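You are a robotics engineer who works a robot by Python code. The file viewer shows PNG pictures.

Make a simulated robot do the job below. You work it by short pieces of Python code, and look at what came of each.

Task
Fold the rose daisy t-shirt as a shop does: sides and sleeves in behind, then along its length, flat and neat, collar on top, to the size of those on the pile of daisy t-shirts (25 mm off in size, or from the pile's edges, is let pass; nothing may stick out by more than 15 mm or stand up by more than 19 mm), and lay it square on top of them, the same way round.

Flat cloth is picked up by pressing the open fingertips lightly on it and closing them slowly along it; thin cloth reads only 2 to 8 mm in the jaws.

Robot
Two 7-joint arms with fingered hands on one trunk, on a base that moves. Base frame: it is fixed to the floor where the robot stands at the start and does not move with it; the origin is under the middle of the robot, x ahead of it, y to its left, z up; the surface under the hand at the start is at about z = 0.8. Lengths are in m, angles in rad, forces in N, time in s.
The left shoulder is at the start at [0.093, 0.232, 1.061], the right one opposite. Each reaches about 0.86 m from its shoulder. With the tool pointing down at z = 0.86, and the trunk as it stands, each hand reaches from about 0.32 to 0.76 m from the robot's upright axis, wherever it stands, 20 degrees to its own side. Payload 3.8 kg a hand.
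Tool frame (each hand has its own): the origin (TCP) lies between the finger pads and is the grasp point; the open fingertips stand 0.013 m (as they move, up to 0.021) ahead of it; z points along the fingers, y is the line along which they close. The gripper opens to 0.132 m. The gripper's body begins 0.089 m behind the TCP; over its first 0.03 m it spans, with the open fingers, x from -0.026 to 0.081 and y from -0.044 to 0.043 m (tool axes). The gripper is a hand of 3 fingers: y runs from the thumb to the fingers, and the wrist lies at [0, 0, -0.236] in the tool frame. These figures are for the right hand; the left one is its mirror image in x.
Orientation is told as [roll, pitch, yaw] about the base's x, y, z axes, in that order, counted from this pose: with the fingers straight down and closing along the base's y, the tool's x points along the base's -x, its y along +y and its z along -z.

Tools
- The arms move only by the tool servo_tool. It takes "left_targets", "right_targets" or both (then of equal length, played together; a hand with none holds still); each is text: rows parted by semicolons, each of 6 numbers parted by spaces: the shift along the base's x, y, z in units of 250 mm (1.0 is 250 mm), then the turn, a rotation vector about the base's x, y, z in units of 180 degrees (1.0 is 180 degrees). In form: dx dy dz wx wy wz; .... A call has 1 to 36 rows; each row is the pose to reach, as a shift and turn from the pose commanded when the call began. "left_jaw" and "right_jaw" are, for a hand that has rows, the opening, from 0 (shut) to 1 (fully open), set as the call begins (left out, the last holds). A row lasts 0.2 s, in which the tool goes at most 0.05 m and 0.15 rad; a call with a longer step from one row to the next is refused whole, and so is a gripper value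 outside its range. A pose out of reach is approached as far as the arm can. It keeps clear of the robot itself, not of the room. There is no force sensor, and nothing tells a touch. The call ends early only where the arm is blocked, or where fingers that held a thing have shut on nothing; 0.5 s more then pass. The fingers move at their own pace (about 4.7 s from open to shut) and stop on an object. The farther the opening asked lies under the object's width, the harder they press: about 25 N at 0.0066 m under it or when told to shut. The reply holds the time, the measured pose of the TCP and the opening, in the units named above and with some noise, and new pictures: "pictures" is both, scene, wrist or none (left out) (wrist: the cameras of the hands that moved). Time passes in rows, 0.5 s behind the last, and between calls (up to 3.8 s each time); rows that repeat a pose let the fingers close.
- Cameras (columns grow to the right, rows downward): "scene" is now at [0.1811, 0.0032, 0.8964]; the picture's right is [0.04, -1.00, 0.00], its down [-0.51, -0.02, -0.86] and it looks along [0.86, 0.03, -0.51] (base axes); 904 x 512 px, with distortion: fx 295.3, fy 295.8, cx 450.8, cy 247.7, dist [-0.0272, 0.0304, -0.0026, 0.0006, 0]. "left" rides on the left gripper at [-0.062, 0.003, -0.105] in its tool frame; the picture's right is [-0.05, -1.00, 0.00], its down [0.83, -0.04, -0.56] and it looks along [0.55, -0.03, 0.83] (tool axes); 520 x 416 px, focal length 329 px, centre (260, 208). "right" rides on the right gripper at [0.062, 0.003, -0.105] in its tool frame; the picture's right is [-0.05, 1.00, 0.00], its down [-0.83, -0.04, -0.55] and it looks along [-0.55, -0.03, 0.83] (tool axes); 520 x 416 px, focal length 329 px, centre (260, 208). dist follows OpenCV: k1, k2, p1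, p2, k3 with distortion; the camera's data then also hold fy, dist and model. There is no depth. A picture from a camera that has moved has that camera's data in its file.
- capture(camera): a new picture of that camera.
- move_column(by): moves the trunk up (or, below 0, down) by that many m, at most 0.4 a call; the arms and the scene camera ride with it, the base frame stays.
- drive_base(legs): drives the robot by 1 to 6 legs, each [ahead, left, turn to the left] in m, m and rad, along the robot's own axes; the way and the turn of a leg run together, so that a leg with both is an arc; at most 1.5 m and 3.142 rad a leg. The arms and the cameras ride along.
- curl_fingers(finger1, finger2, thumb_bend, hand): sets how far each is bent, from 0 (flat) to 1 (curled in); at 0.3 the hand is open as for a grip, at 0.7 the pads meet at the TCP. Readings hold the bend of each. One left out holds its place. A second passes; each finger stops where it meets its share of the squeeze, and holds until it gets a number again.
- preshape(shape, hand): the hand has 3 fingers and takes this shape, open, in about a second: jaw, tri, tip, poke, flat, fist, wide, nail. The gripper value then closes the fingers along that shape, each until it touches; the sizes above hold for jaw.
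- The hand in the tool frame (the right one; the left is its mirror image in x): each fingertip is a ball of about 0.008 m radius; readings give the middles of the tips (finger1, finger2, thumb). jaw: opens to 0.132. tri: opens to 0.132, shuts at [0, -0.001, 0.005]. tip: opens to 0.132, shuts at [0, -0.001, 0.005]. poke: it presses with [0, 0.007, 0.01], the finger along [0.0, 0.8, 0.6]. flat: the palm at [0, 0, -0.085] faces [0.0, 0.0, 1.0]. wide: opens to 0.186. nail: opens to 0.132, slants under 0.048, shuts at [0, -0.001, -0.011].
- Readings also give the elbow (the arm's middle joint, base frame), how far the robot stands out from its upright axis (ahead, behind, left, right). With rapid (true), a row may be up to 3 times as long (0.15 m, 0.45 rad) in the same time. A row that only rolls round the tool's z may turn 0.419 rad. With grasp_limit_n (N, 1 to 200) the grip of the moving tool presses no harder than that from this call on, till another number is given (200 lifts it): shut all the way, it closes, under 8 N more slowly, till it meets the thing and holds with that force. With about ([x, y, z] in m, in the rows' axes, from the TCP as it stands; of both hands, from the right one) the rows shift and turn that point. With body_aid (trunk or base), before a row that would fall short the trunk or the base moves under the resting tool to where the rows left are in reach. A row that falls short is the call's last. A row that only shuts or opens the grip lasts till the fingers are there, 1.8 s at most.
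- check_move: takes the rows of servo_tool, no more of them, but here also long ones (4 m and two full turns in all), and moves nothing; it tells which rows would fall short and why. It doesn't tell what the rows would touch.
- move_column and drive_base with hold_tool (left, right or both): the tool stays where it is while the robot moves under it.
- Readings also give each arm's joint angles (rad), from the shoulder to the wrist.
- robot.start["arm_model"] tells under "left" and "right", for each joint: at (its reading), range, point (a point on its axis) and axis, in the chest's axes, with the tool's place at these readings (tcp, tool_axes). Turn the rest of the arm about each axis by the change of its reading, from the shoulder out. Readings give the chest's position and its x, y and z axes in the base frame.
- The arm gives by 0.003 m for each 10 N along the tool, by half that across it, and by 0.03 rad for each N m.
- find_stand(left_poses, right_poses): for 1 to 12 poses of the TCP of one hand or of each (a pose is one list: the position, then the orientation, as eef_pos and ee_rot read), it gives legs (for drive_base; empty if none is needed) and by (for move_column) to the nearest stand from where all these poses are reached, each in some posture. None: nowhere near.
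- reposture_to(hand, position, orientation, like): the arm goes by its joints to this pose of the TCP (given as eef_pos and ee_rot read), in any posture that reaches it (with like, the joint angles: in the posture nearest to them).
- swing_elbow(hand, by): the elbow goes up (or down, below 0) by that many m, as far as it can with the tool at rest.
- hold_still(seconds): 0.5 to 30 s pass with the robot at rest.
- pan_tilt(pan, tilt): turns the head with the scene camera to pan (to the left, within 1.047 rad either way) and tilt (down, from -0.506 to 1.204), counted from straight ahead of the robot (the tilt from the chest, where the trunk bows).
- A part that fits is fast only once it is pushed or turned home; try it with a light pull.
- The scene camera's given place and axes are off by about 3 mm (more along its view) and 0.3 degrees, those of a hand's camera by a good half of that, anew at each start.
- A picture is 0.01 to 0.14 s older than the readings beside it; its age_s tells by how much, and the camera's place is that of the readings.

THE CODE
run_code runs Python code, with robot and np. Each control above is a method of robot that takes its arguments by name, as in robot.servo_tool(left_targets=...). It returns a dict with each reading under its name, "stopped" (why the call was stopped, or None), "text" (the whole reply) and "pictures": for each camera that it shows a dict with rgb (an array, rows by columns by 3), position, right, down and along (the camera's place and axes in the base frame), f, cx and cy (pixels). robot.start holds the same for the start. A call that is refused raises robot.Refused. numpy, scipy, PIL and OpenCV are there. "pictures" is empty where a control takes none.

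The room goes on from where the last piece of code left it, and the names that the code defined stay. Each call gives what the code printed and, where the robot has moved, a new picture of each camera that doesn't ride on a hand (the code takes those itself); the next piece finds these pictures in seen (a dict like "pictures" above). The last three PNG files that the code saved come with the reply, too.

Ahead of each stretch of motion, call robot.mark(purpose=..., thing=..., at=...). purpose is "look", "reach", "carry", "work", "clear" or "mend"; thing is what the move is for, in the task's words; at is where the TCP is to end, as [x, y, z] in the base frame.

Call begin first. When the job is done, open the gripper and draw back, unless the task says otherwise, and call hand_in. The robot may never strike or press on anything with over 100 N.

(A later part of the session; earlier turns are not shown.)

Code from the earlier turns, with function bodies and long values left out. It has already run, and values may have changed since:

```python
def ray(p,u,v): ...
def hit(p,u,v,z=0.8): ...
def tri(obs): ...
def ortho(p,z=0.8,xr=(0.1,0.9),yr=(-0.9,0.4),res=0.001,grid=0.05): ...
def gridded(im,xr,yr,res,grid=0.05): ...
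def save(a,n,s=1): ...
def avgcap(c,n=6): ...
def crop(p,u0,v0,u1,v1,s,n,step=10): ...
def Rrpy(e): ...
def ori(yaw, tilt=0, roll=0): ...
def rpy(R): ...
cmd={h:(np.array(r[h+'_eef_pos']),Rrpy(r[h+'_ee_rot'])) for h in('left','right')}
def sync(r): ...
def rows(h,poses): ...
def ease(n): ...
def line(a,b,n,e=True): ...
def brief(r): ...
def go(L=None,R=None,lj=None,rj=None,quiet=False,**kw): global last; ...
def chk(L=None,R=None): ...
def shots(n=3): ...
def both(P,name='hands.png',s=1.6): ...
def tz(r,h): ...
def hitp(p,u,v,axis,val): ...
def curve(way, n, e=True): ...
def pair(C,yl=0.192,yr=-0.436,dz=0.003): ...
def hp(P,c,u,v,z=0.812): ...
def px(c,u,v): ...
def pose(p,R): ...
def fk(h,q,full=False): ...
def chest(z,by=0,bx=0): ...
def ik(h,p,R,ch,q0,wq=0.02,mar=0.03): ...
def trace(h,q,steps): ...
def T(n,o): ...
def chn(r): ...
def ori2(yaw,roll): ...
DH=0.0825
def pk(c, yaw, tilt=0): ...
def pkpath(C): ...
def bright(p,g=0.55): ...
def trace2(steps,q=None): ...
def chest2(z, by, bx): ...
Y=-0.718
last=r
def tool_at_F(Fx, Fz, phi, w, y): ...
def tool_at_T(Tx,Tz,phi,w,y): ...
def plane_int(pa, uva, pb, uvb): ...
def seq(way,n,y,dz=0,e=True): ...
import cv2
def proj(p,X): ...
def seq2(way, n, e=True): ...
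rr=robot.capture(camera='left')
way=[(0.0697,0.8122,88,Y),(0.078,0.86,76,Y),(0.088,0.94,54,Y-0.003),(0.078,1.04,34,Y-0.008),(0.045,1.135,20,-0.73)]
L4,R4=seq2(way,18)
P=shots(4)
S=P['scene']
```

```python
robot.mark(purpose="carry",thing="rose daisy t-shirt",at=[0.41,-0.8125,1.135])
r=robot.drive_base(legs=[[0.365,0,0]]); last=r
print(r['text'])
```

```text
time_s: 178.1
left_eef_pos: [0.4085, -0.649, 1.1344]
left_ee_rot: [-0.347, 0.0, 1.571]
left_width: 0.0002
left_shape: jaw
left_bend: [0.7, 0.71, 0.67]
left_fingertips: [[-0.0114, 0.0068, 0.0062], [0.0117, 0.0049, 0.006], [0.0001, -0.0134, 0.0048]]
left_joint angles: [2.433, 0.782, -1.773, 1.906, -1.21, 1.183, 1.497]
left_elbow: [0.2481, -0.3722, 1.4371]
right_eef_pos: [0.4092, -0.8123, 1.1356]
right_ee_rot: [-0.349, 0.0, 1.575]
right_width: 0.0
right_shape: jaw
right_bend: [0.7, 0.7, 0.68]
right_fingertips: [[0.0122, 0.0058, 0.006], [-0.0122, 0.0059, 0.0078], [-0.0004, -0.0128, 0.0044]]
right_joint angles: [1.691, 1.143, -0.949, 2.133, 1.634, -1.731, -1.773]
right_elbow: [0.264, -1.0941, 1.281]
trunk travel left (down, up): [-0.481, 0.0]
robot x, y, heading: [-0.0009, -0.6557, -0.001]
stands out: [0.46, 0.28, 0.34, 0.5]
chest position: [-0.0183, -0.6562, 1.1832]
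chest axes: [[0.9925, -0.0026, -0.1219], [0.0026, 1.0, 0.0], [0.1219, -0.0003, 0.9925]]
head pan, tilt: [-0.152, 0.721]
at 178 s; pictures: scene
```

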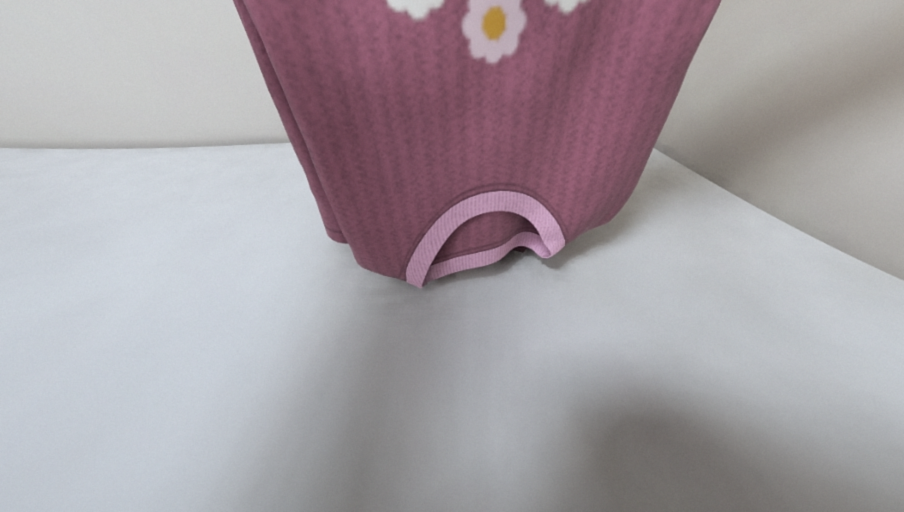

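```python
cmd['left']=(np.array([0.4087,-0.6482,1.135]),ori(90,20)); cmd['right']=(np.array([0.4087,-0.8132,1.135]),ori(90,20))
for tl,tr in((10,10),(20,20),(30,30),(40,40)):
    print('==',tl,tr)
    chk([((0.72,-0.6475,0.895),ori(90,tl))],[((0.72,-0.8125,0.895),ori(90,tr))])
```

```text
== 10 10
left hand would fall short: row 1 (row 1: the arm is stretched; short by 0.084 m and 0.035 rad; no clear posture reaches the last pose from here; it does with the base 0.1 m ahead and 0.0 to the left and the trunk moved by -0.15; with body_aid the robot looks for a place from which the rows are in reach)
right hand would fall short: row 1 (row 1: the arm is stretched; short by 0.045 m and 0.017 rad; the last pose is in reach with the trunk moved by -0.05 m; with body_aid the robot looks for a place from which the rows are in reach)
left fingertips at the last pose, as now bent (base frame): [[0.716, -0.636, 0.888], [0.717, -0.66, 0.888], [0.734, -0.648, 0.893]]
right fingertips at the last pose, as now bent (base frame): [[0.716, -0.824, 0.889], [0.716, -0.8, 0.888], [0.735, -0.812, 0.893]]
== 20 20
left hand would fall short: row 1 (row 1: the arm is stretched; short by 0.048 m and 0.0 rad; the last pose is in reach with the trunk moved by -0.05 m; with body_aid the robot looks for a place from which the rows are in reach)
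right hand would fall short: row 1 (row 1: the arm is stretched; short by 0.005 m and 0.0 rad; the last pose is in reach with the trunk moved by -0.1 m; with body_aid the robot looks for a place from which the rows are in reach)
left fingertips at the last pose, as now bent (base frame): [[0.717, -0.636, 0.887], [0.718, -0.66, 0.887], [0.734, -0.648, 0.895]]
right fingertips at the last pose, as now bent (base frame): [[0.718, -0.824, 0.888], [0.718, -0.8, 0.887], [0.735, -0.812, 0.895]]
== 30 30
left hand would fall short: row 1 (row 1: the arm is stretched; short by 0.007 m and 0.0 rad; the last pose is in reach with the trunk moved by -0.1 m; with body_aid the robot looks for a place from which the rows are in reach)
left fingertips at the last pose, as now bent (base frame): [[0.719, -0.636, 0.886], [0.719, -0.66, 0.887], [0.734, -0.648, 0.898]]
right fingertips at the last pose, as now bent (base frame): [[0.719, -0.824, 0.887], [0.719, -0.8, 0.887], [0.735, -0.812, 0.898]]
== 40 40
every row is in reach
left fingertips at the last pose, as now bent (base frame): [[0.72, -0.636, 0.886], [0.721, -0.66, 0.887], [0.733, -0.648, 0.9]]
right fingertips at the last pose, as now bent (base frame): [[0.72, -0.824, 0.887], [0.721, -0.8, 0.886], [0.734, -0.812, 0.9]]
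at 181 s; pictures: scene
```

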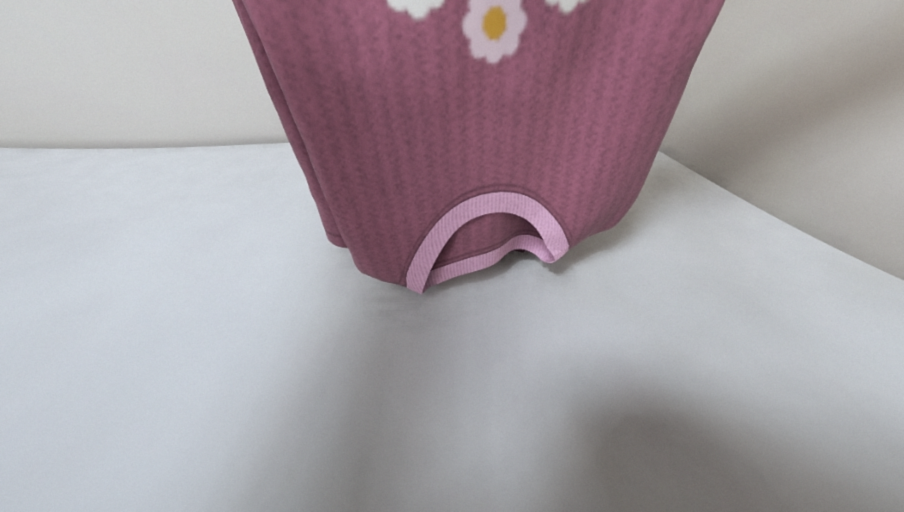

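```python
def tr3(steps):
    q={h:np.array(last[h+'_joint angles']) for h in('left','right')}
    for x,z,tl,trr,chz in steps:
        out=[]
        for h,y,t in(('left',-0.6475,tl),('right',-0.8125,trr)):
            for k in range(5): q[h],e,er,el=ik(h,(x,y,z),ori(90,t),chest(chz,-0.656,0),q[h])
            out.append(f"{h[0]} q{q[h].round(2)} e{e:.3f}/{er:.2f} el{el.round(2)}")
        print((x,z,tl,trr,chz)); print('    ',out[0]); print('    ',out[1])
tr3([(0.41,1.135,20,20,1.183),(0.47,1.12,12,35,1.183),(0.56,1.06,15,38,1.183),(0.60,1.02,18,40,1.183),(0.60,1.02,18,40,1.12),(0.60,1.02,18,40,1.05),(0.66,0.96,15,40,1.05),(0.72,0.895,12,38,1.05),(0.735,0.895,12,38,1.05),(0.76,0.92,25,35,1.05),(0.76,0.98,30,30,1.05)])
```

```text
(0.41, 1.135, 20, 20, 1.183)
     l q[ 2.44  0.78 -1.77  1.91 -1.21  1.18  1.49] e0.000/0.00 el[ 0.25 -0.37  1.44]
     r q[ 1.69  1.15 -0.95  2.14  1.63 -1.73 -1.77] e0.000/0.00 el[ 0.26 -1.09  1.28]
(0.47, 1.12, 12, 35, 1.183)
     l q[ 2.28  0.7  -1.76  1.58 -1.11  1.28  1.22] e0.000/0.00 el[ 0.28 -0.39  1.4 ]
     r q[ 1.62  1.15 -1.01  2.18  1.28 -1.61 -1.77] e0.000/0.00 el[ 0.27 -1.1   1.26]
(0.56, 1.06, 15, 38, 1.183)
     l q[ 2.13  0.56 -1.82  1.28 -1.21  1.19  1.06] e0.000/0.00 el[ 0.32 -0.42  1.34]
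     r q[ 1.52  1.04 -1.13  1.94  1.05 -1.42 -1.89] e0.000/0.00 el[ 0.29 -1.08  1.22]
(0.6, 1.02, 18, 40, 1.183)
     l q[ 2.04  0.49 -1.85  1.15 -1.27  1.11  1.02] e0.000/0.00 el[ 0.33 -0.43  1.31]
     r q[ 1.46  0.97 -1.18  1.81  0.93 -1.31 -1.92] e0.000/0.00 el[ 0.3  -1.07  1.2 ]
(0.6, 1.02, 18, 40, 1.12)
     l q[ 2.32  0.63 -1.79  1.28 -1.27  1.23  1.07] e0.000/0.00 el[ 0.35 -0.41  1.28]
     r q[ 1.68  1.08 -1.05  1.92  1.04 -1.47 -1.93] e0.000/0.00 el[ 0.32 -1.08  1.15]
(0.6, 1.02, 18, 40, 1.05)
     l q[ 2.61  0.73 -1.72  1.34 -1.25  1.39  1.1 ] e0.000/0.00 el[ 0.36 -0.4   1.24]
     r q[ 1.96  1.15 -0.9   1.97  1.16 -1.66 -1.96] e0.000/0.00 el[ 0.35 -1.08  1.1 ]
(0.66, 0.96, 15, 40, 1.05)
     l q[ 2.46  0.59 -1.74  1.03 -1.25  1.36  0.91] e0.000/0.00 el[ 0.39 -0.43  1.19]
     r q[ 1.87  1.08 -0.98  1.8   1.03 -1.49 -2.04] e0.000/0.00 el[ 0.36 -1.07  1.07]
(0.72, 0.895, 12, 38, 1.05)
     l q[ 2.26  0.2  -1.7   0.19 -1.24  1.44  0.46] e0.001/0.00 el[ 0.39 -0.54  1.09]
     r q[ 1.81  0.96 -1.05  1.52  0.97 -1.33 -2.16] e0.000/0.00 el[ 0.38 -1.04  1.04]
(0.735, 0.895, 12, 38, 1.05)
     l q[ 2.25  0.21 -1.64  0.19 -1.3   1.41  0.46] e0.006/0.04 el[ 0.39 -0.54  1.09]
     r q[ 1.83  0.93 -1.05  1.44  0.97 -1.31 -2.2 ] e0.000/0.00 el[ 0.39 -1.03  1.04]
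(0.76, 0.92, 25, 35, 1.05)
     l q[ 2.27  0.14 -1.68  0.06 -1.34  1.29  0.42] e0.003/0.02 el[ 0.38 -0.56  1.09]
     r q[ 1.91  0.85 -1.04  1.23  1.05 -1.34 -2.35] e0.000/0.00 el[ 0.4  -1.    1.06]
(0.76, 0.98, 30, 30, 1.05)
     l q[ 2.36  0.16 -1.7   0.06 -1.34  1.32  0.43] e0.006/0.04 el[ 0.38 -0.56  1.12]
     r q[ 2.05  0.79 -1.01  1.03  1.16 -1.47 -2.49] e0.000/0.00 el[ 0.4  -0.97  1.09]
at 181 s; pictures: none, as the robot has not moved
```

```python
def seq3(way,n,e=True):
    # way rows: x,z,tiltL,tiltR,yc,skew
    C=curve(way,n,e)
    return [((x+s/2,yc+DH,z),ori(90,tl)) for x,z,tl,tr,yc,s in C],[((x-s/2,yc-DH,z),ori(90,tr)) for x,z,tl,tr,yc,s in C]
P0=shots(3); S0=P0['scene']
way=[(0.4087,1.135,20,20,-0.7307,0),(0.412,1.13,13,29,-0.727,0),(0.416,1.124,6,38,-0.724,0)]
L5,R5=seq3(way,5); 
robot.mark(purpose="carry",thing="rose daisy t-shirt",at=list(R5[-1][0]))
r=go(L5,R5)
```

```text
t 182.0 stopped None chest [-0.0175, -0.6562, 1.1832] base [-0.0008, -0.6557, -0.001]
left pos [0.4166, -0.6429, 1.1234] err mm [ 0.6 -1.4 -0.6] rot err [-0.003 -0.     0.002] w 0.0 bend [0.7, 0.7, 0.67]
    tips [[-0.0111, 0.0066, 0.0069], [0.0125, 0.0059, 0.0065], [0.0001, -0.0134, 0.0048]] q [2.309, 0.759, -1.731, 1.698, -1.014, 1.309, 1.267] elbow [0.2739, -0.372, 1.407]
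right pos [0.4166, -0.8054, 1.1249] err mm [0.6 1.1 0.9] rot err [-0.004  0.003  0.002] w 0.0 bend [0.7, 0.7, 0.68]
    tips [[0.0122, 0.0058, 0.006], [-0.0122, 0.0059, 0.0078], [-0.0004, -0.0128, 0.0044]] q [1.655, 1.162, -0.986, 2.384, 1.302, -1.679, -1.588] elbow [0.2609, -1.1019, 1.272]
at 182 s; pictures: scene
```

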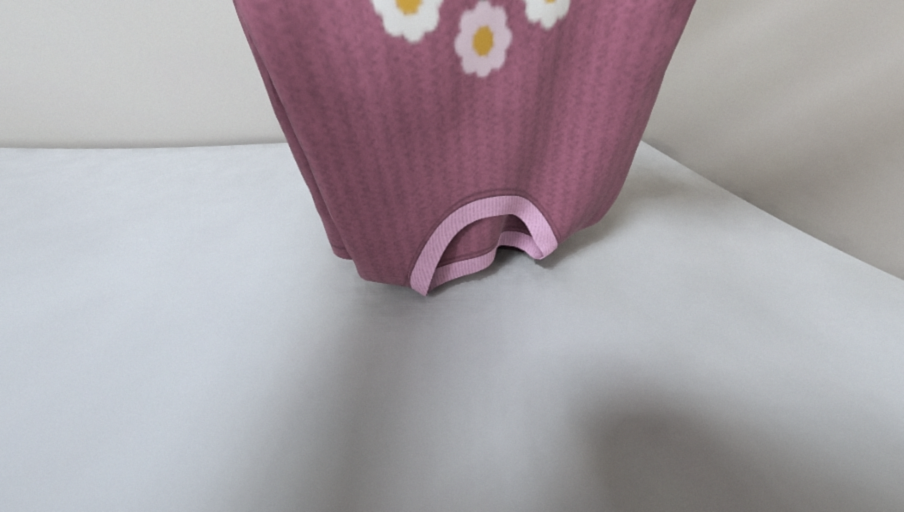

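```python
P=shots(4); S=P['scene']
a=cv2.resize(S0['rgb'][100:310,250:670].astype(np.uint8),None,fx=3.6,fy=3.6,interpolation=cv2.INTER_CUBIC)
crop(S0,270,130,660,305,4,'c0.png',20); crop(S,270,130,660,305,4,'c1.png',20); both(P)
```

```text
at 182 s; pictures: c0.png, c1.png, hands.png
```

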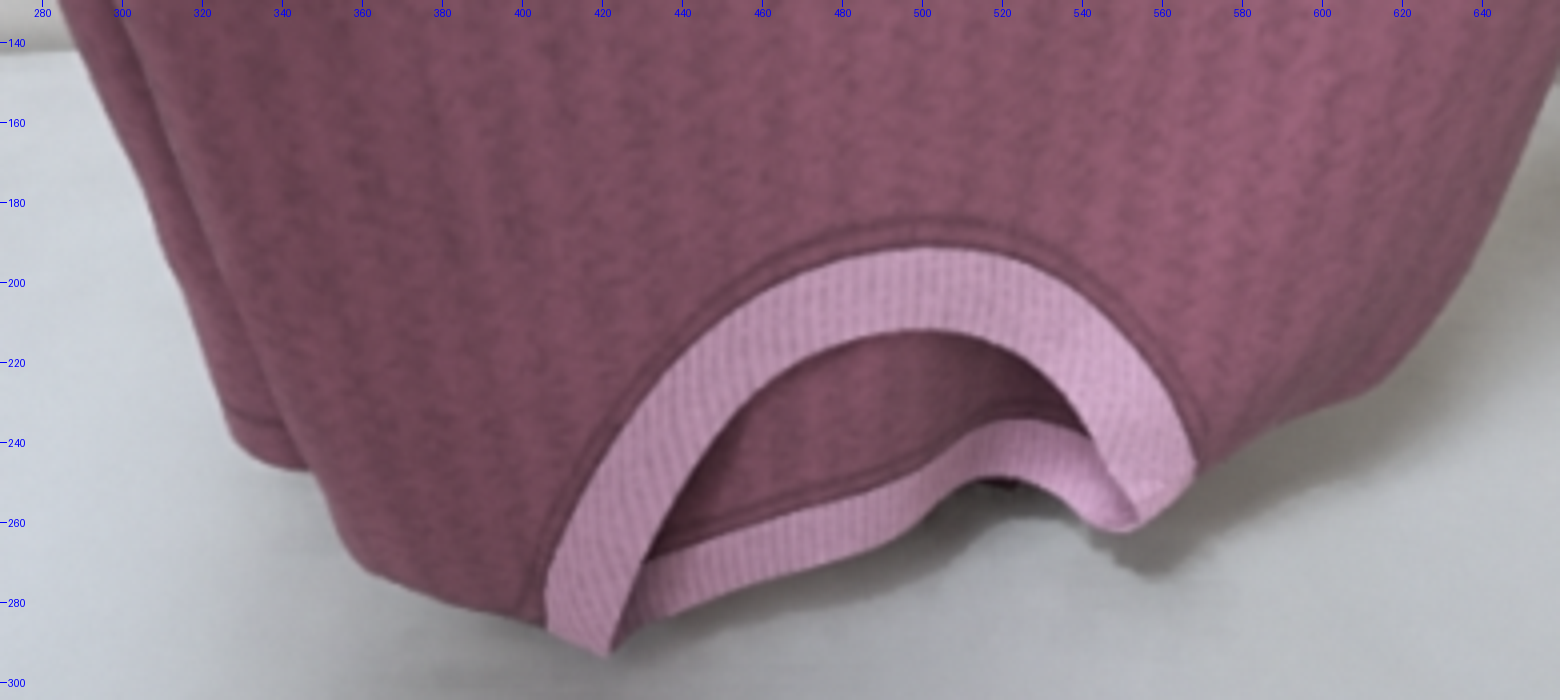

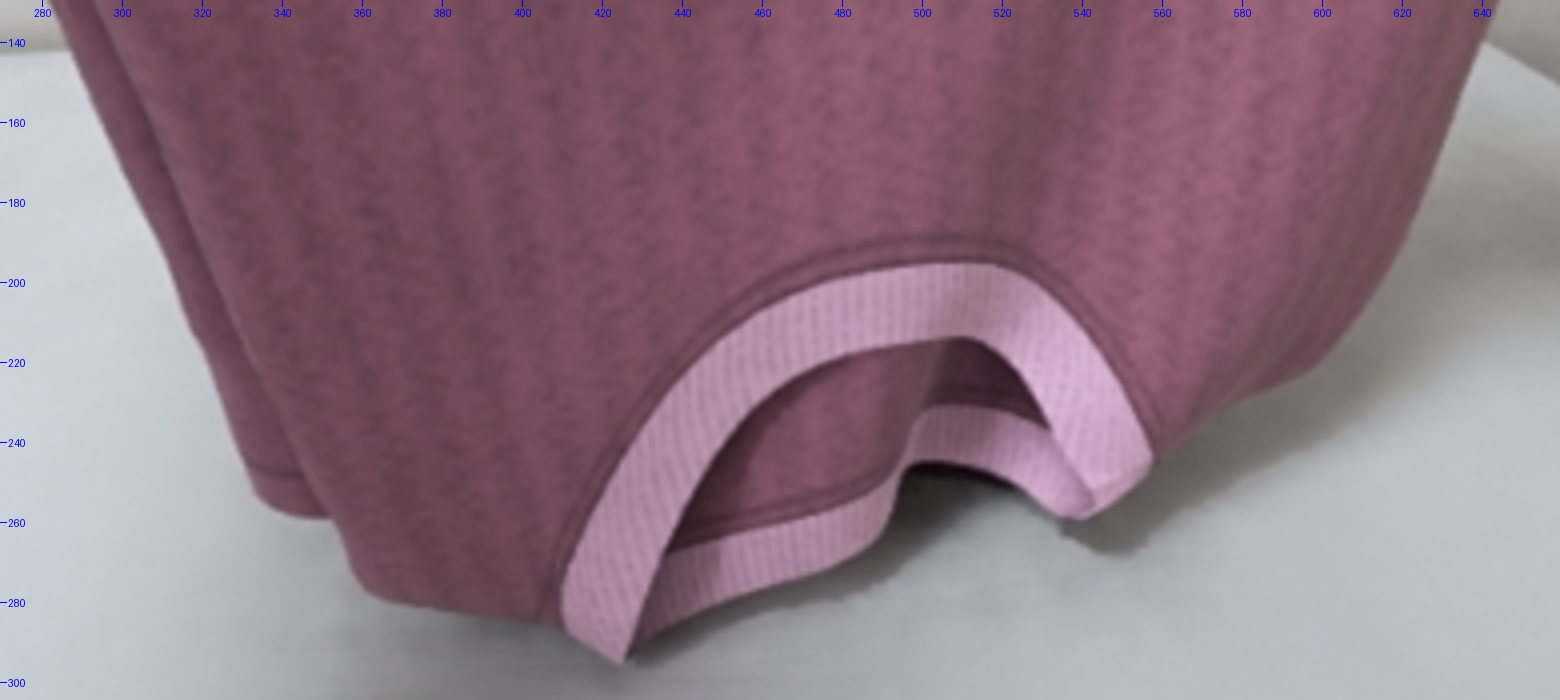

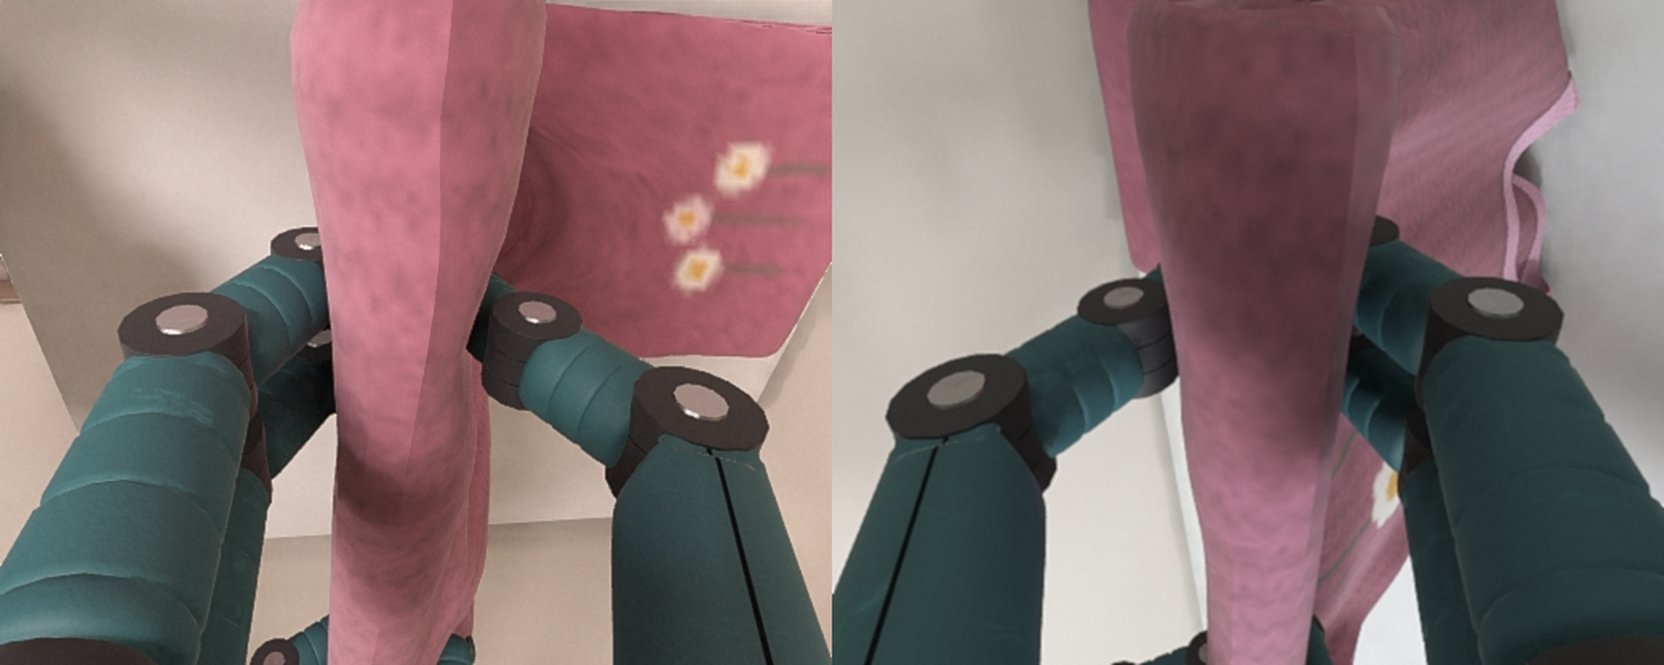

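```python
crop(P['right'],400,20,500,210,5,'c1.png',10)
```

```text
at 182 s; pictures: c1.png
```

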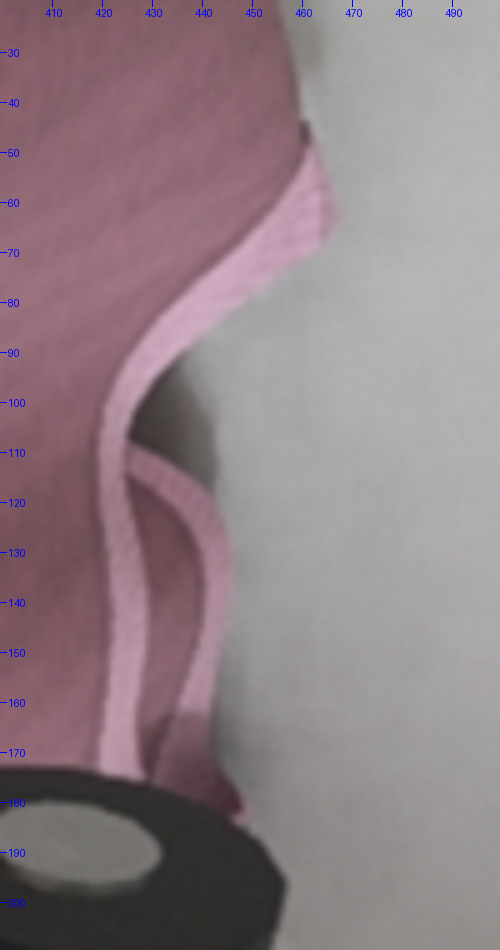

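```python
T('collar R',[(S,543,258),(P['right'],467,63)])
T('collar R seam',[(S,558,243),(P['right'],461,48)])
T('collar L',[(S,425,295),(P['right'],449,183)])
for nm,u,v in [('hem L',336,256),('sh L',361,277),('sh R',597,221),('A edge at hem',352,258)]:
    print(nm,[hitp(S,u,v,0,x).round(3) for x in(0.39,0.405,0.42,0.435)])
```

```text
collar R [ 0.3998 -0.8007  0.8374] [0.0007, 0.0007]
collar R seam [ 0.405  -0.8154  0.8523] [0.0, 0.0]
collar L [ 0.3858 -0.6725  0.819 ] [0.0009, 0.0009]
hem L [array([ 0.39 , -0.6  ,  0.878]), array([ 0.405, -0.595,  0.865]), array([ 0.42 , -0.59 ,  0.852]), array([ 0.435, -0.584,  0.839])]
sh L [array([ 0.39 , -0.616,  0.85 ]), array([ 0.405, -0.612,  0.834]), array([ 0.42 , -0.608,  0.819]), array([ 0.435, -0.603,  0.804])]
sh R [array([ 0.39 , -0.838,  0.889]), array([ 0.405, -0.851,  0.876]), array([ 0.42 , -0.863,  0.864]), array([ 0.435, -0.876,  0.852])]
A edge at hem [array([ 0.39 , -0.613,  0.874]), array([ 0.405, -0.608,  0.861]), array([ 0.42 , -0.604,  0.848]), array([ 0.435, -0.6  ,  0.834])]
at 182 s; pictures: none, as the robot has not moved
```

```python
def seq4(way,n,e=True):
    # rows: x,z,tiltL,tiltR,yc,sx,sz
    C=curve(way,n,e)
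    return [((x+sx/2,yc+DH,z+sz/2),ori(90,tl)) for x,z,tl,tr,yc,sx,sz in C],[((x-sx/2,yc-DH,z-sz/2),ori(90,tr)) for x,z,tl,tr,yc,sx,sz in C]
way=[(0.416,1.124,6,38,-0.724,0,0),(0.46,1.118,8,34,-0.725,0.001,0.007),(0.52,1.098,12,32,-0.726,0.003,0.008),(0.585,1.045,17,33,-0.727,0.006,0.006)]
L6,R6=seq4(way,12); chk(L6,R6)
robot.mark(purpose="carry",thing="rose daisy t-shirt",at=[0.72,-0.8125,0.895])
r=go(L6,R6)
P=shots(4); S=P['scene']; both(P); crop(S,270,60,660,305,4,'c1.png',20)
```

```text
every row is in reach
left fingertips at the last pose, as now bent (base frame): [[0.585, -0.633, 1.039], [0.585, -0.657, 1.039], [0.602, -0.645, 1.047]]
right fingertips at the last pose, as now bent (base frame): [[0.581, -0.821, 1.034], [0.582, -0.797, 1.033], [0.597, -0.809, 1.045]]
t 185.3 stopped None chest [-0.0175, -0.6563, 1.1832] base [-0.0008, -0.6558, -0.001]
left pos [0.5883, -0.6451, 1.0467] err mm [ 0.3 -0.6 -1.3] rot err [-0.     0.001  0.   ] w 0.0 bend [0.7, 0.7, 0.67]
    tips [[-0.0111, 0.0066, 0.0069], [0.0114, 0.0063, 0.0061], [0.0001, -0.0134, 0.0048]] q [2.075, 0.527, -1.815, 1.189, -1.25, 1.168, 1.016] elbow [0.325, -0.4241, 1.327]
right pos [0.5833, -0.808, 1.0426] err mm [1.3 1.5 0.6] rot err [ 0.    -0.     0.007] w 0.0 bend [0.7, 0.7, 0.68]
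    tips [[0.0122, 0.0058, 0.006], [-0.0122, 0.0059, 0.0078], [-0.0004, -0.0128, 0.0044]] q [1.517, 0.958, -1.127, 1.761, 1.112, -1.405, -2.005] elbow [0.2989, -1.063, 1.213]
at 186 s; pictures: scene, hands.png, c1.png
```

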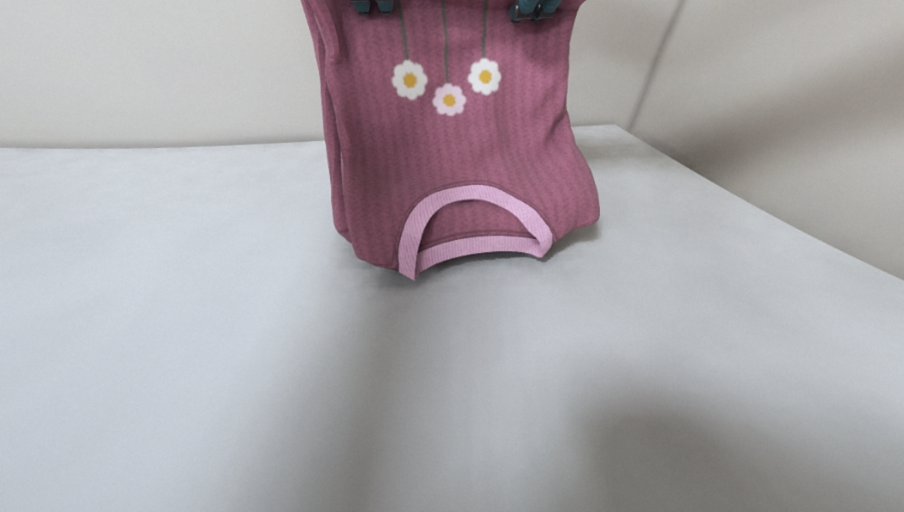

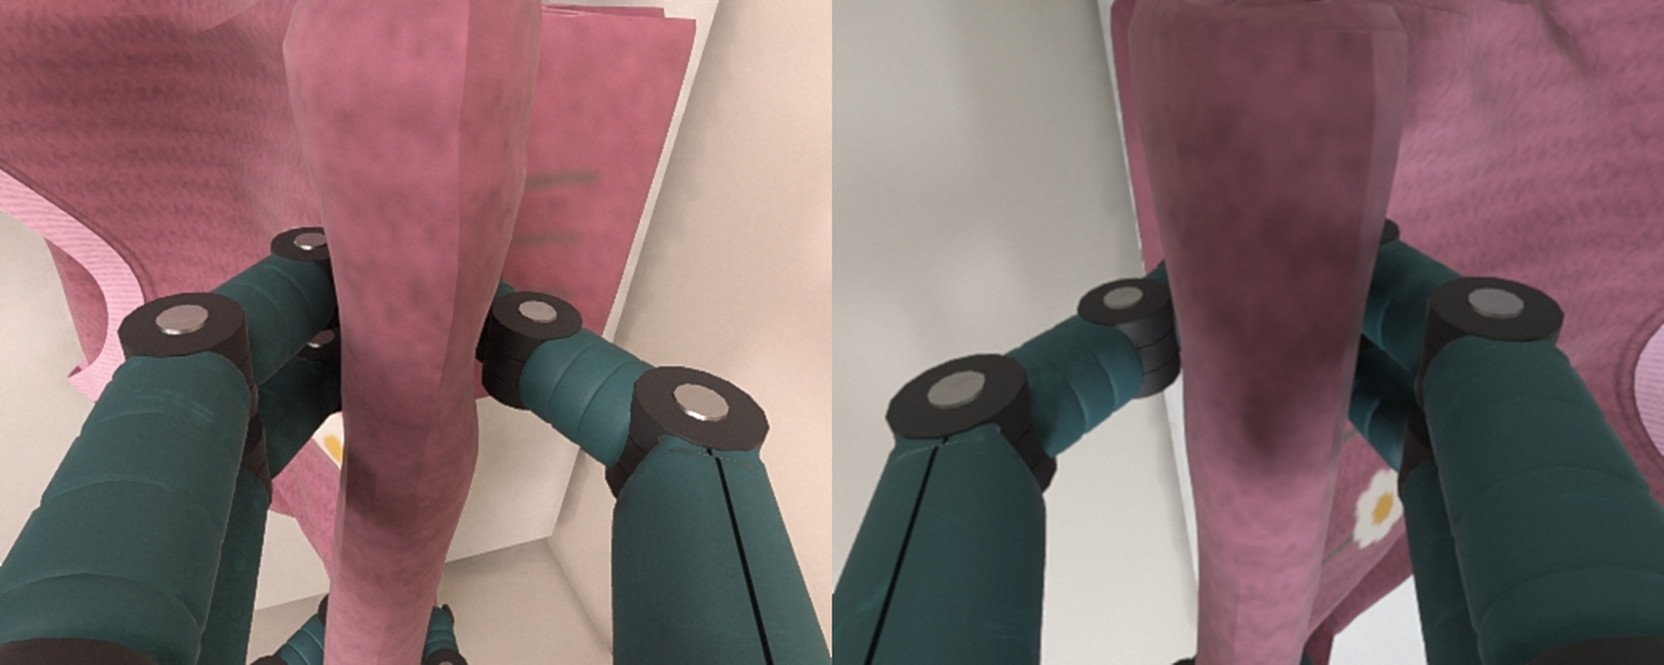

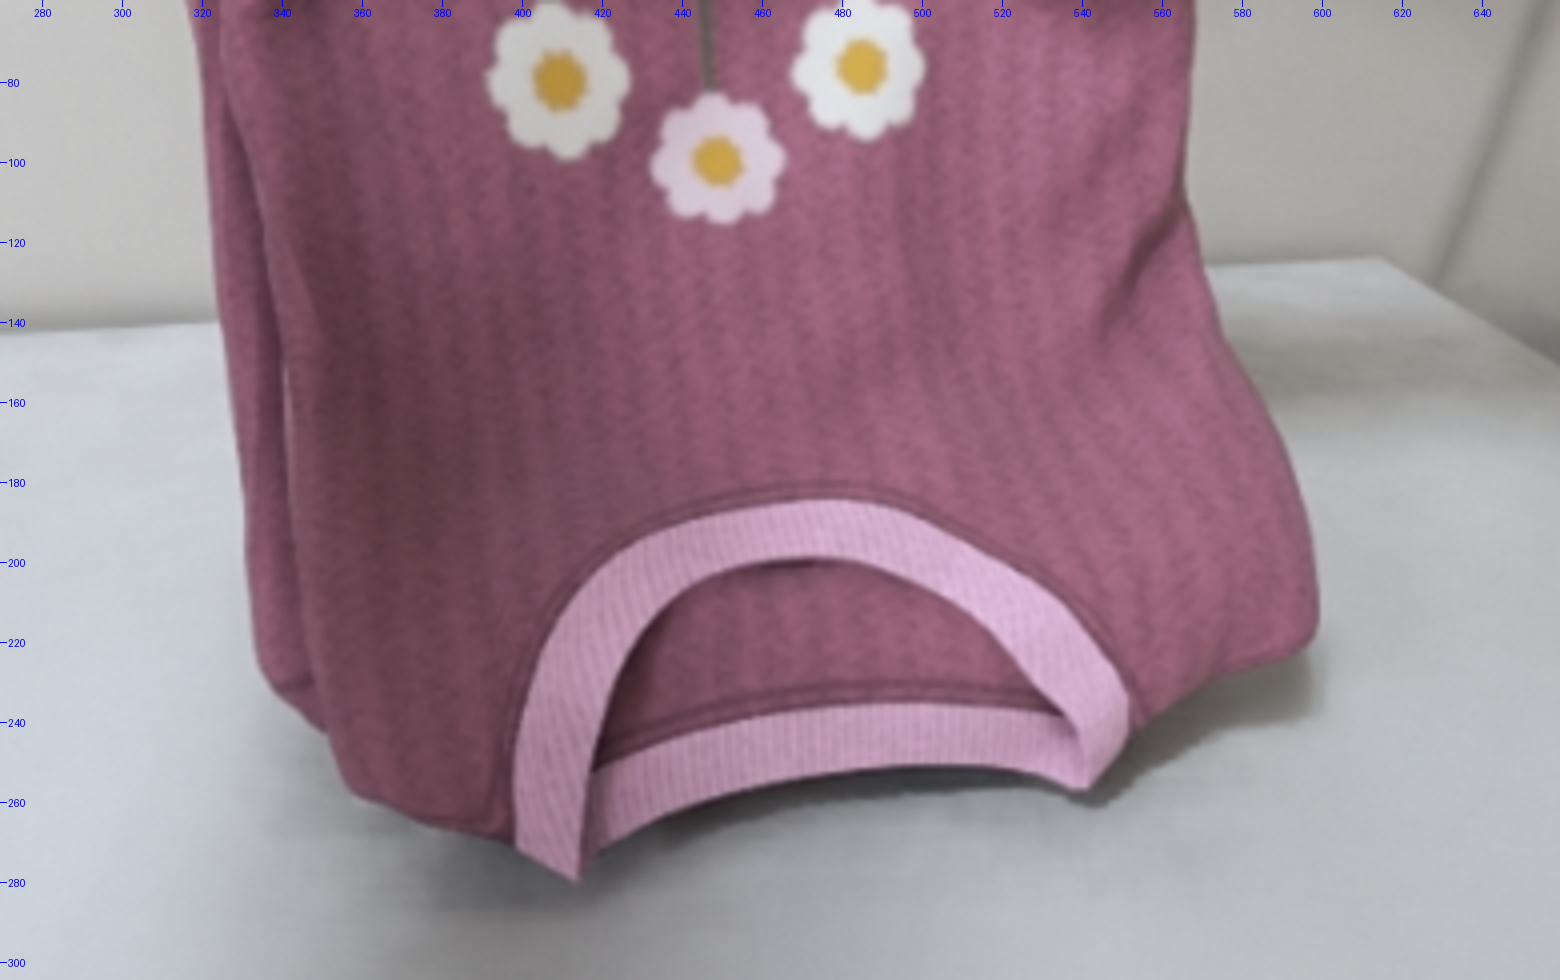

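```python
robot.mark(purpose="carry",thing="rose daisy t-shirt",at=[0.72,-0.8125,0.895])
r=robot.move_column(by=-0.11,hold_tool='both'); last=r; brief(r)
print(r['head pan, tilt'], r['stands out'])
P=shots(4); S=P['scene']; print(S['position'],S['along']); both(P); save(S['rgb'],'scene.png',1.8)
```

```text
t 188.0 stopped None chest [0.042, -0.6563, 1.0708] base [-0.0008, -0.6557, -0.001]
left pos [0.5885, -0.6454, 1.0484] err mm [ 0.5 -0.9  0.4] rot err [-0.003  0.002  0.   ] w 0.0 bend [0.7, 0.7, 0.67]
    tips [[-0.0111, 0.0066, 0.0069], [0.0114, 0.0063, 0.0061], [0.0001, -0.0134, 0.0048]] q [2.608, 0.744, -1.731, 1.354, -1.206, 1.398, 1.096] elbow [0.3551, -0.395, 1.2661]
right pos [0.5829, -0.8091, 1.0434] err mm [0.9 0.4 1.4] rot err [-0.001 -0.002  0.   ] w 0.0 bend [0.7, 0.7, 0.68]
    tips [[0.0122, 0.0058, 0.006], [-0.0122, 0.0059, 0.0078], [-0.0004, -0.0128, 0.0044]] q [1.976, 1.117, -0.904, 1.901, 1.288, -1.723, -1.981] elbow [0.353, -1.068, 1.133]
[-0.152, 0.721] [0.63, 0.28, 0.33, 0.48]
[ 0.1774 -0.6694  0.9066] [ 0.7429 -0.1153 -0.6594]
at 188 s; pictures: scene, hands.png, scene.png
```

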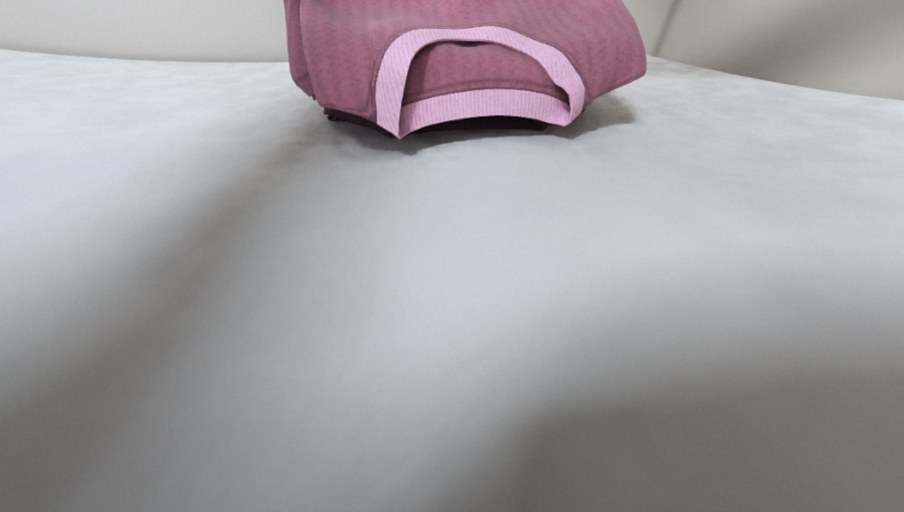

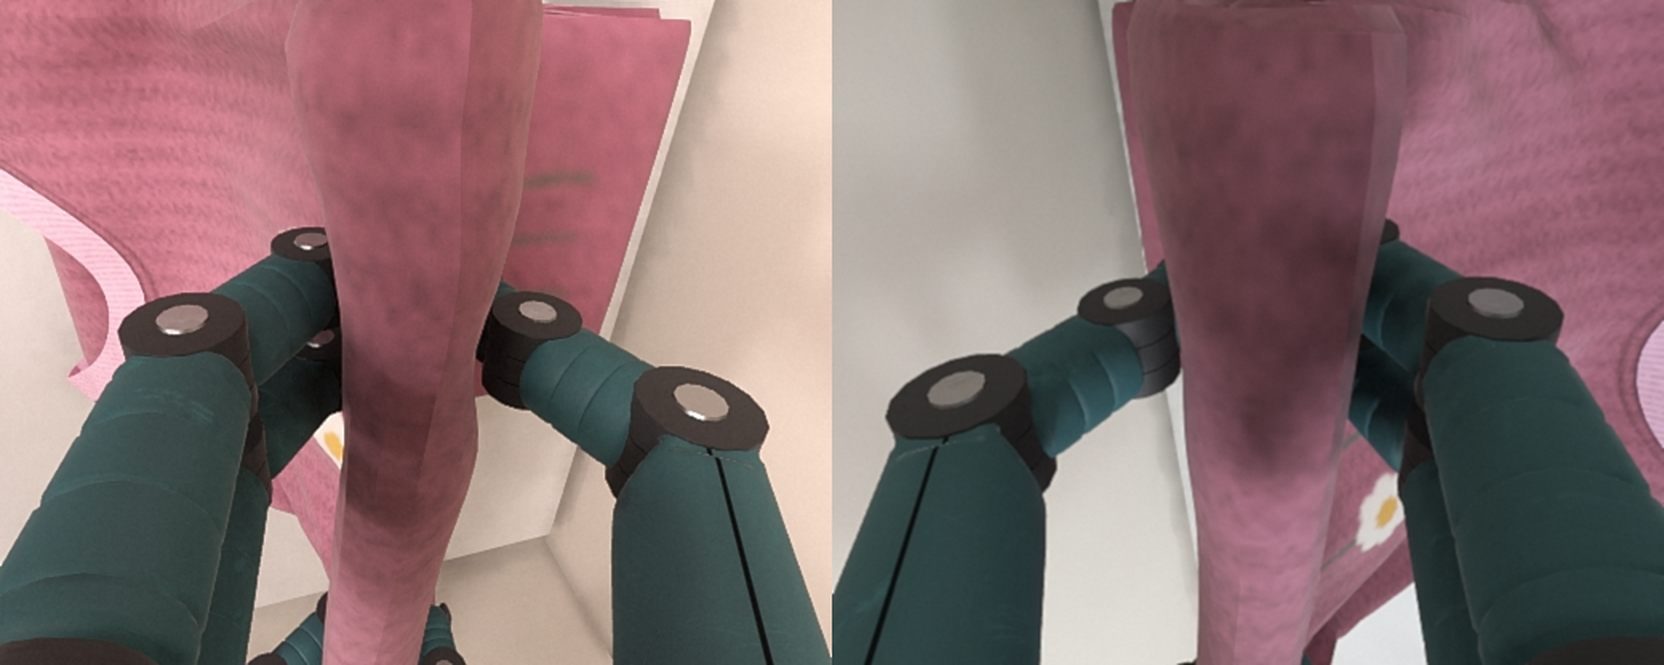

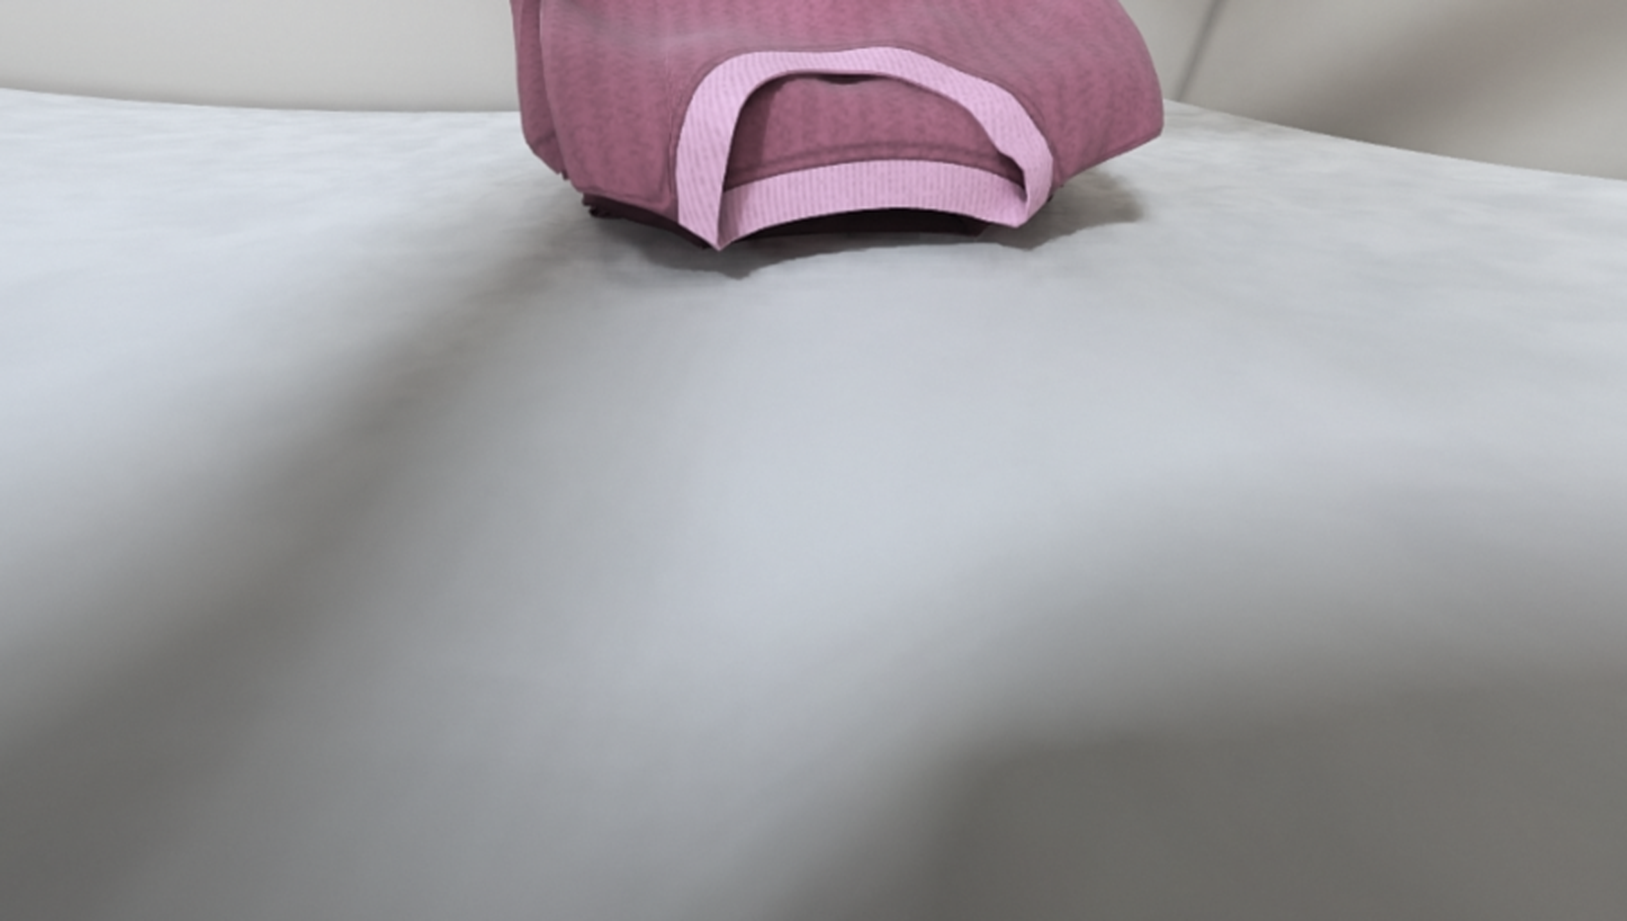

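```python
T('collar L',[(S0,414,280),(S,720/1.8,250/1.8)])
T('collar R',[(S0,541,257),(S,1022/1.8,227/1.8)])
T('sh L',[(S0,358,258),(S,580/1.8,191/1.8)])
T('sh R',[(S0,598,220),(S,1162/1.8,132/1.8)])
T('hem L',[(S0,335,228),(S,526/1.8,145/1.8)])
robot.mark(purpose="look",thing="rose daisy t-shirt",at=[0.583,-0.809,1.043])
r=robot.pan_tilt(pan=-0.17,tilt=0.15)
S=avgcap('scene',4); print(S['position'],S['along']); crop(S,250,60,660,330,4,'c1.png',20)
```

```text
collar L [ 0.4065 -0.6644  0.8197] [0.0009, 0.0009]
collar R [ 0.4235 -0.8119  0.8159] [0.0001, 0.0001]
sh L [ 0.4277 -0.6088  0.8399] [0.0007, 0.0007]
sh R [ 0.4377 -0.8792  0.8511] [0.0001, 0.0001]
hem L [ 0.4719 -0.5808  0.8488] [0.0002, 0.0002]
[ 0.1857 -0.6724  0.9585] [ 0.9742 -0.1692 -0.1494]
at 190 s; pictures: scene, c1.png
```

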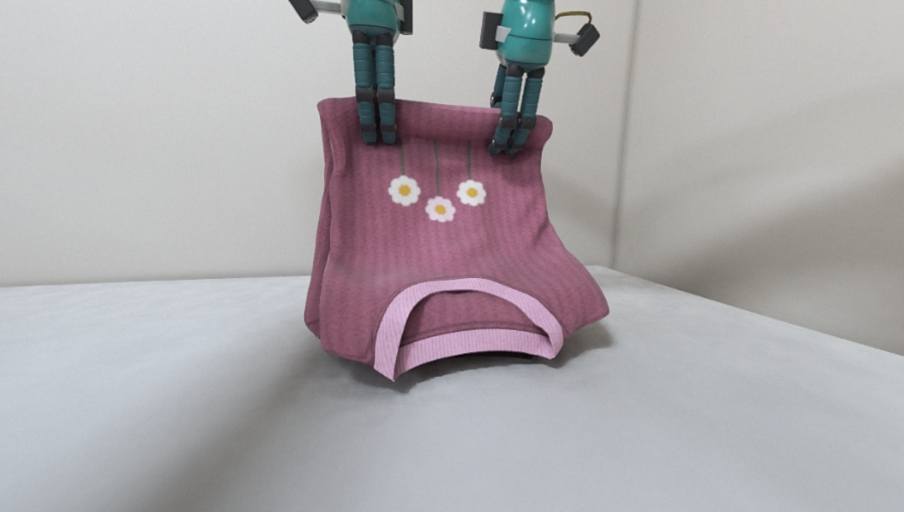

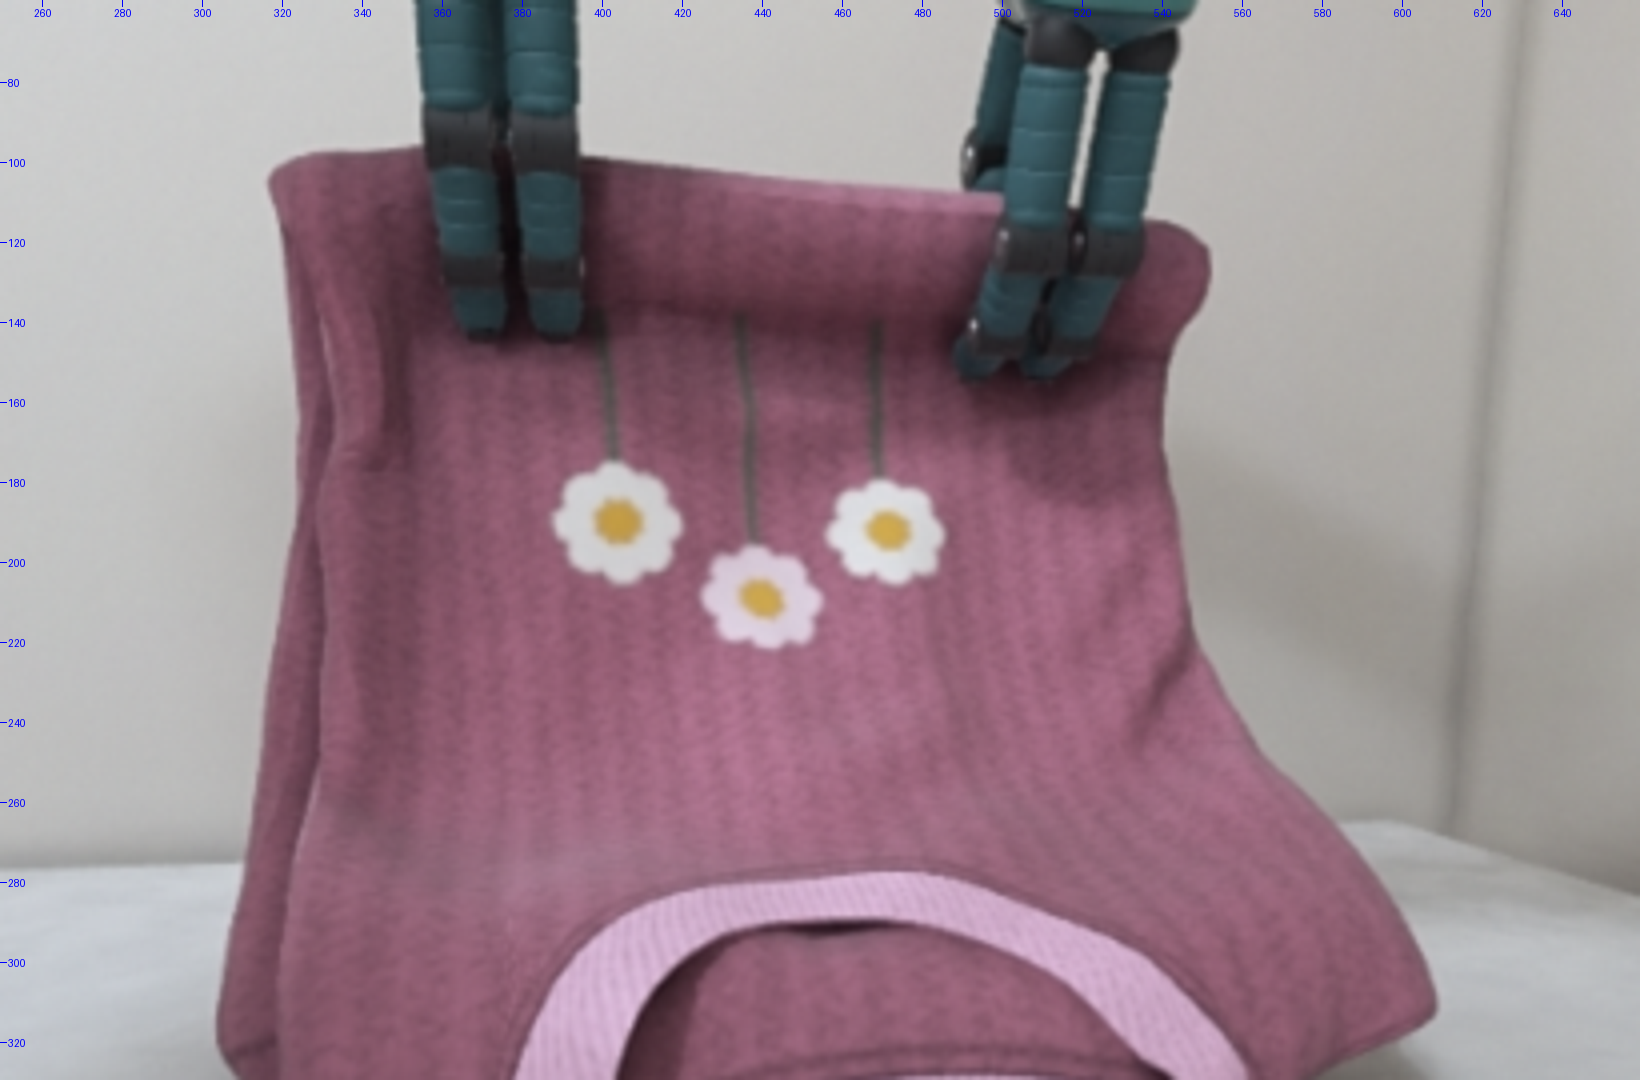

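```python
way=[(0.585,1.045,17,33,-0.727,0.006,0.006),(0.61,1.04,17,33,-0.716,0.008,0.007),(0.645,1.018,17,32,-0.709,0.011,0.006),(0.675,0.98,18,32,-0.711,0.013,0.004)]
L7,R7=seq4(way,9); chk(L7,R7)
robot.mark(purpose="carry",thing="rose daisy t-shirt",at=[0.72,-0.8125,0.895])
r=go(L7,R7)
P=shots(4); S=P['scene']; both(P); crop(S,270,130,660,400,4,'c1.png',20)
```

```text
every row is in reach
left fingertips at the last pose, as now bent (base frame): [[0.679, -0.617, 0.973], [0.678, -0.641, 0.974], [0.696, -0.629, 0.982]]
right fingertips at the last pose, as now bent (base frame): [[0.668, -0.805, 0.97], [0.668, -0.781, 0.969], [0.683, -0.793, 0.981]]
t 192.1 stopped None chest [0.042, -0.6562, 1.0708] base [-0.0008, -0.6557, -0.001]
left pos [0.6817, -0.629, 0.9815] err mm [ 0.2 -0.5 -0.5] rot err [-0.003  0.    -0.002] w 0.0 bend [0.7, 0.71, 0.67]
    tips [[-0.0111, 0.0066, 0.0069], [0.0114, 0.0063, 0.0061], [0.0001, -0.0134, 0.0048]] q [2.417, 0.611, -1.754, 1.002, -1.278, 1.314, 0.866] elbow [0.3891, -0.426, 1.2049]
right pos [0.6695, -0.7923, 0.9781] err mm [1.  1.2 0.1] rot err [ 0.002 -0.005  0.   ] w 0.0 bend [0.7, 0.7, 0.68]
    tips [[0.0122, 0.0058, 0.006], [-0.0122, 0.0059, 0.0078], [-0.0004, -0.0128, 0.0044]] q [1.909, 0.955, -0.997, 1.59, 1.134, -1.546, -2.131] elbow [0.3799, -1.0301, 1.0981]
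at 192 s; pictures: scene, hands.png, c1.png
```

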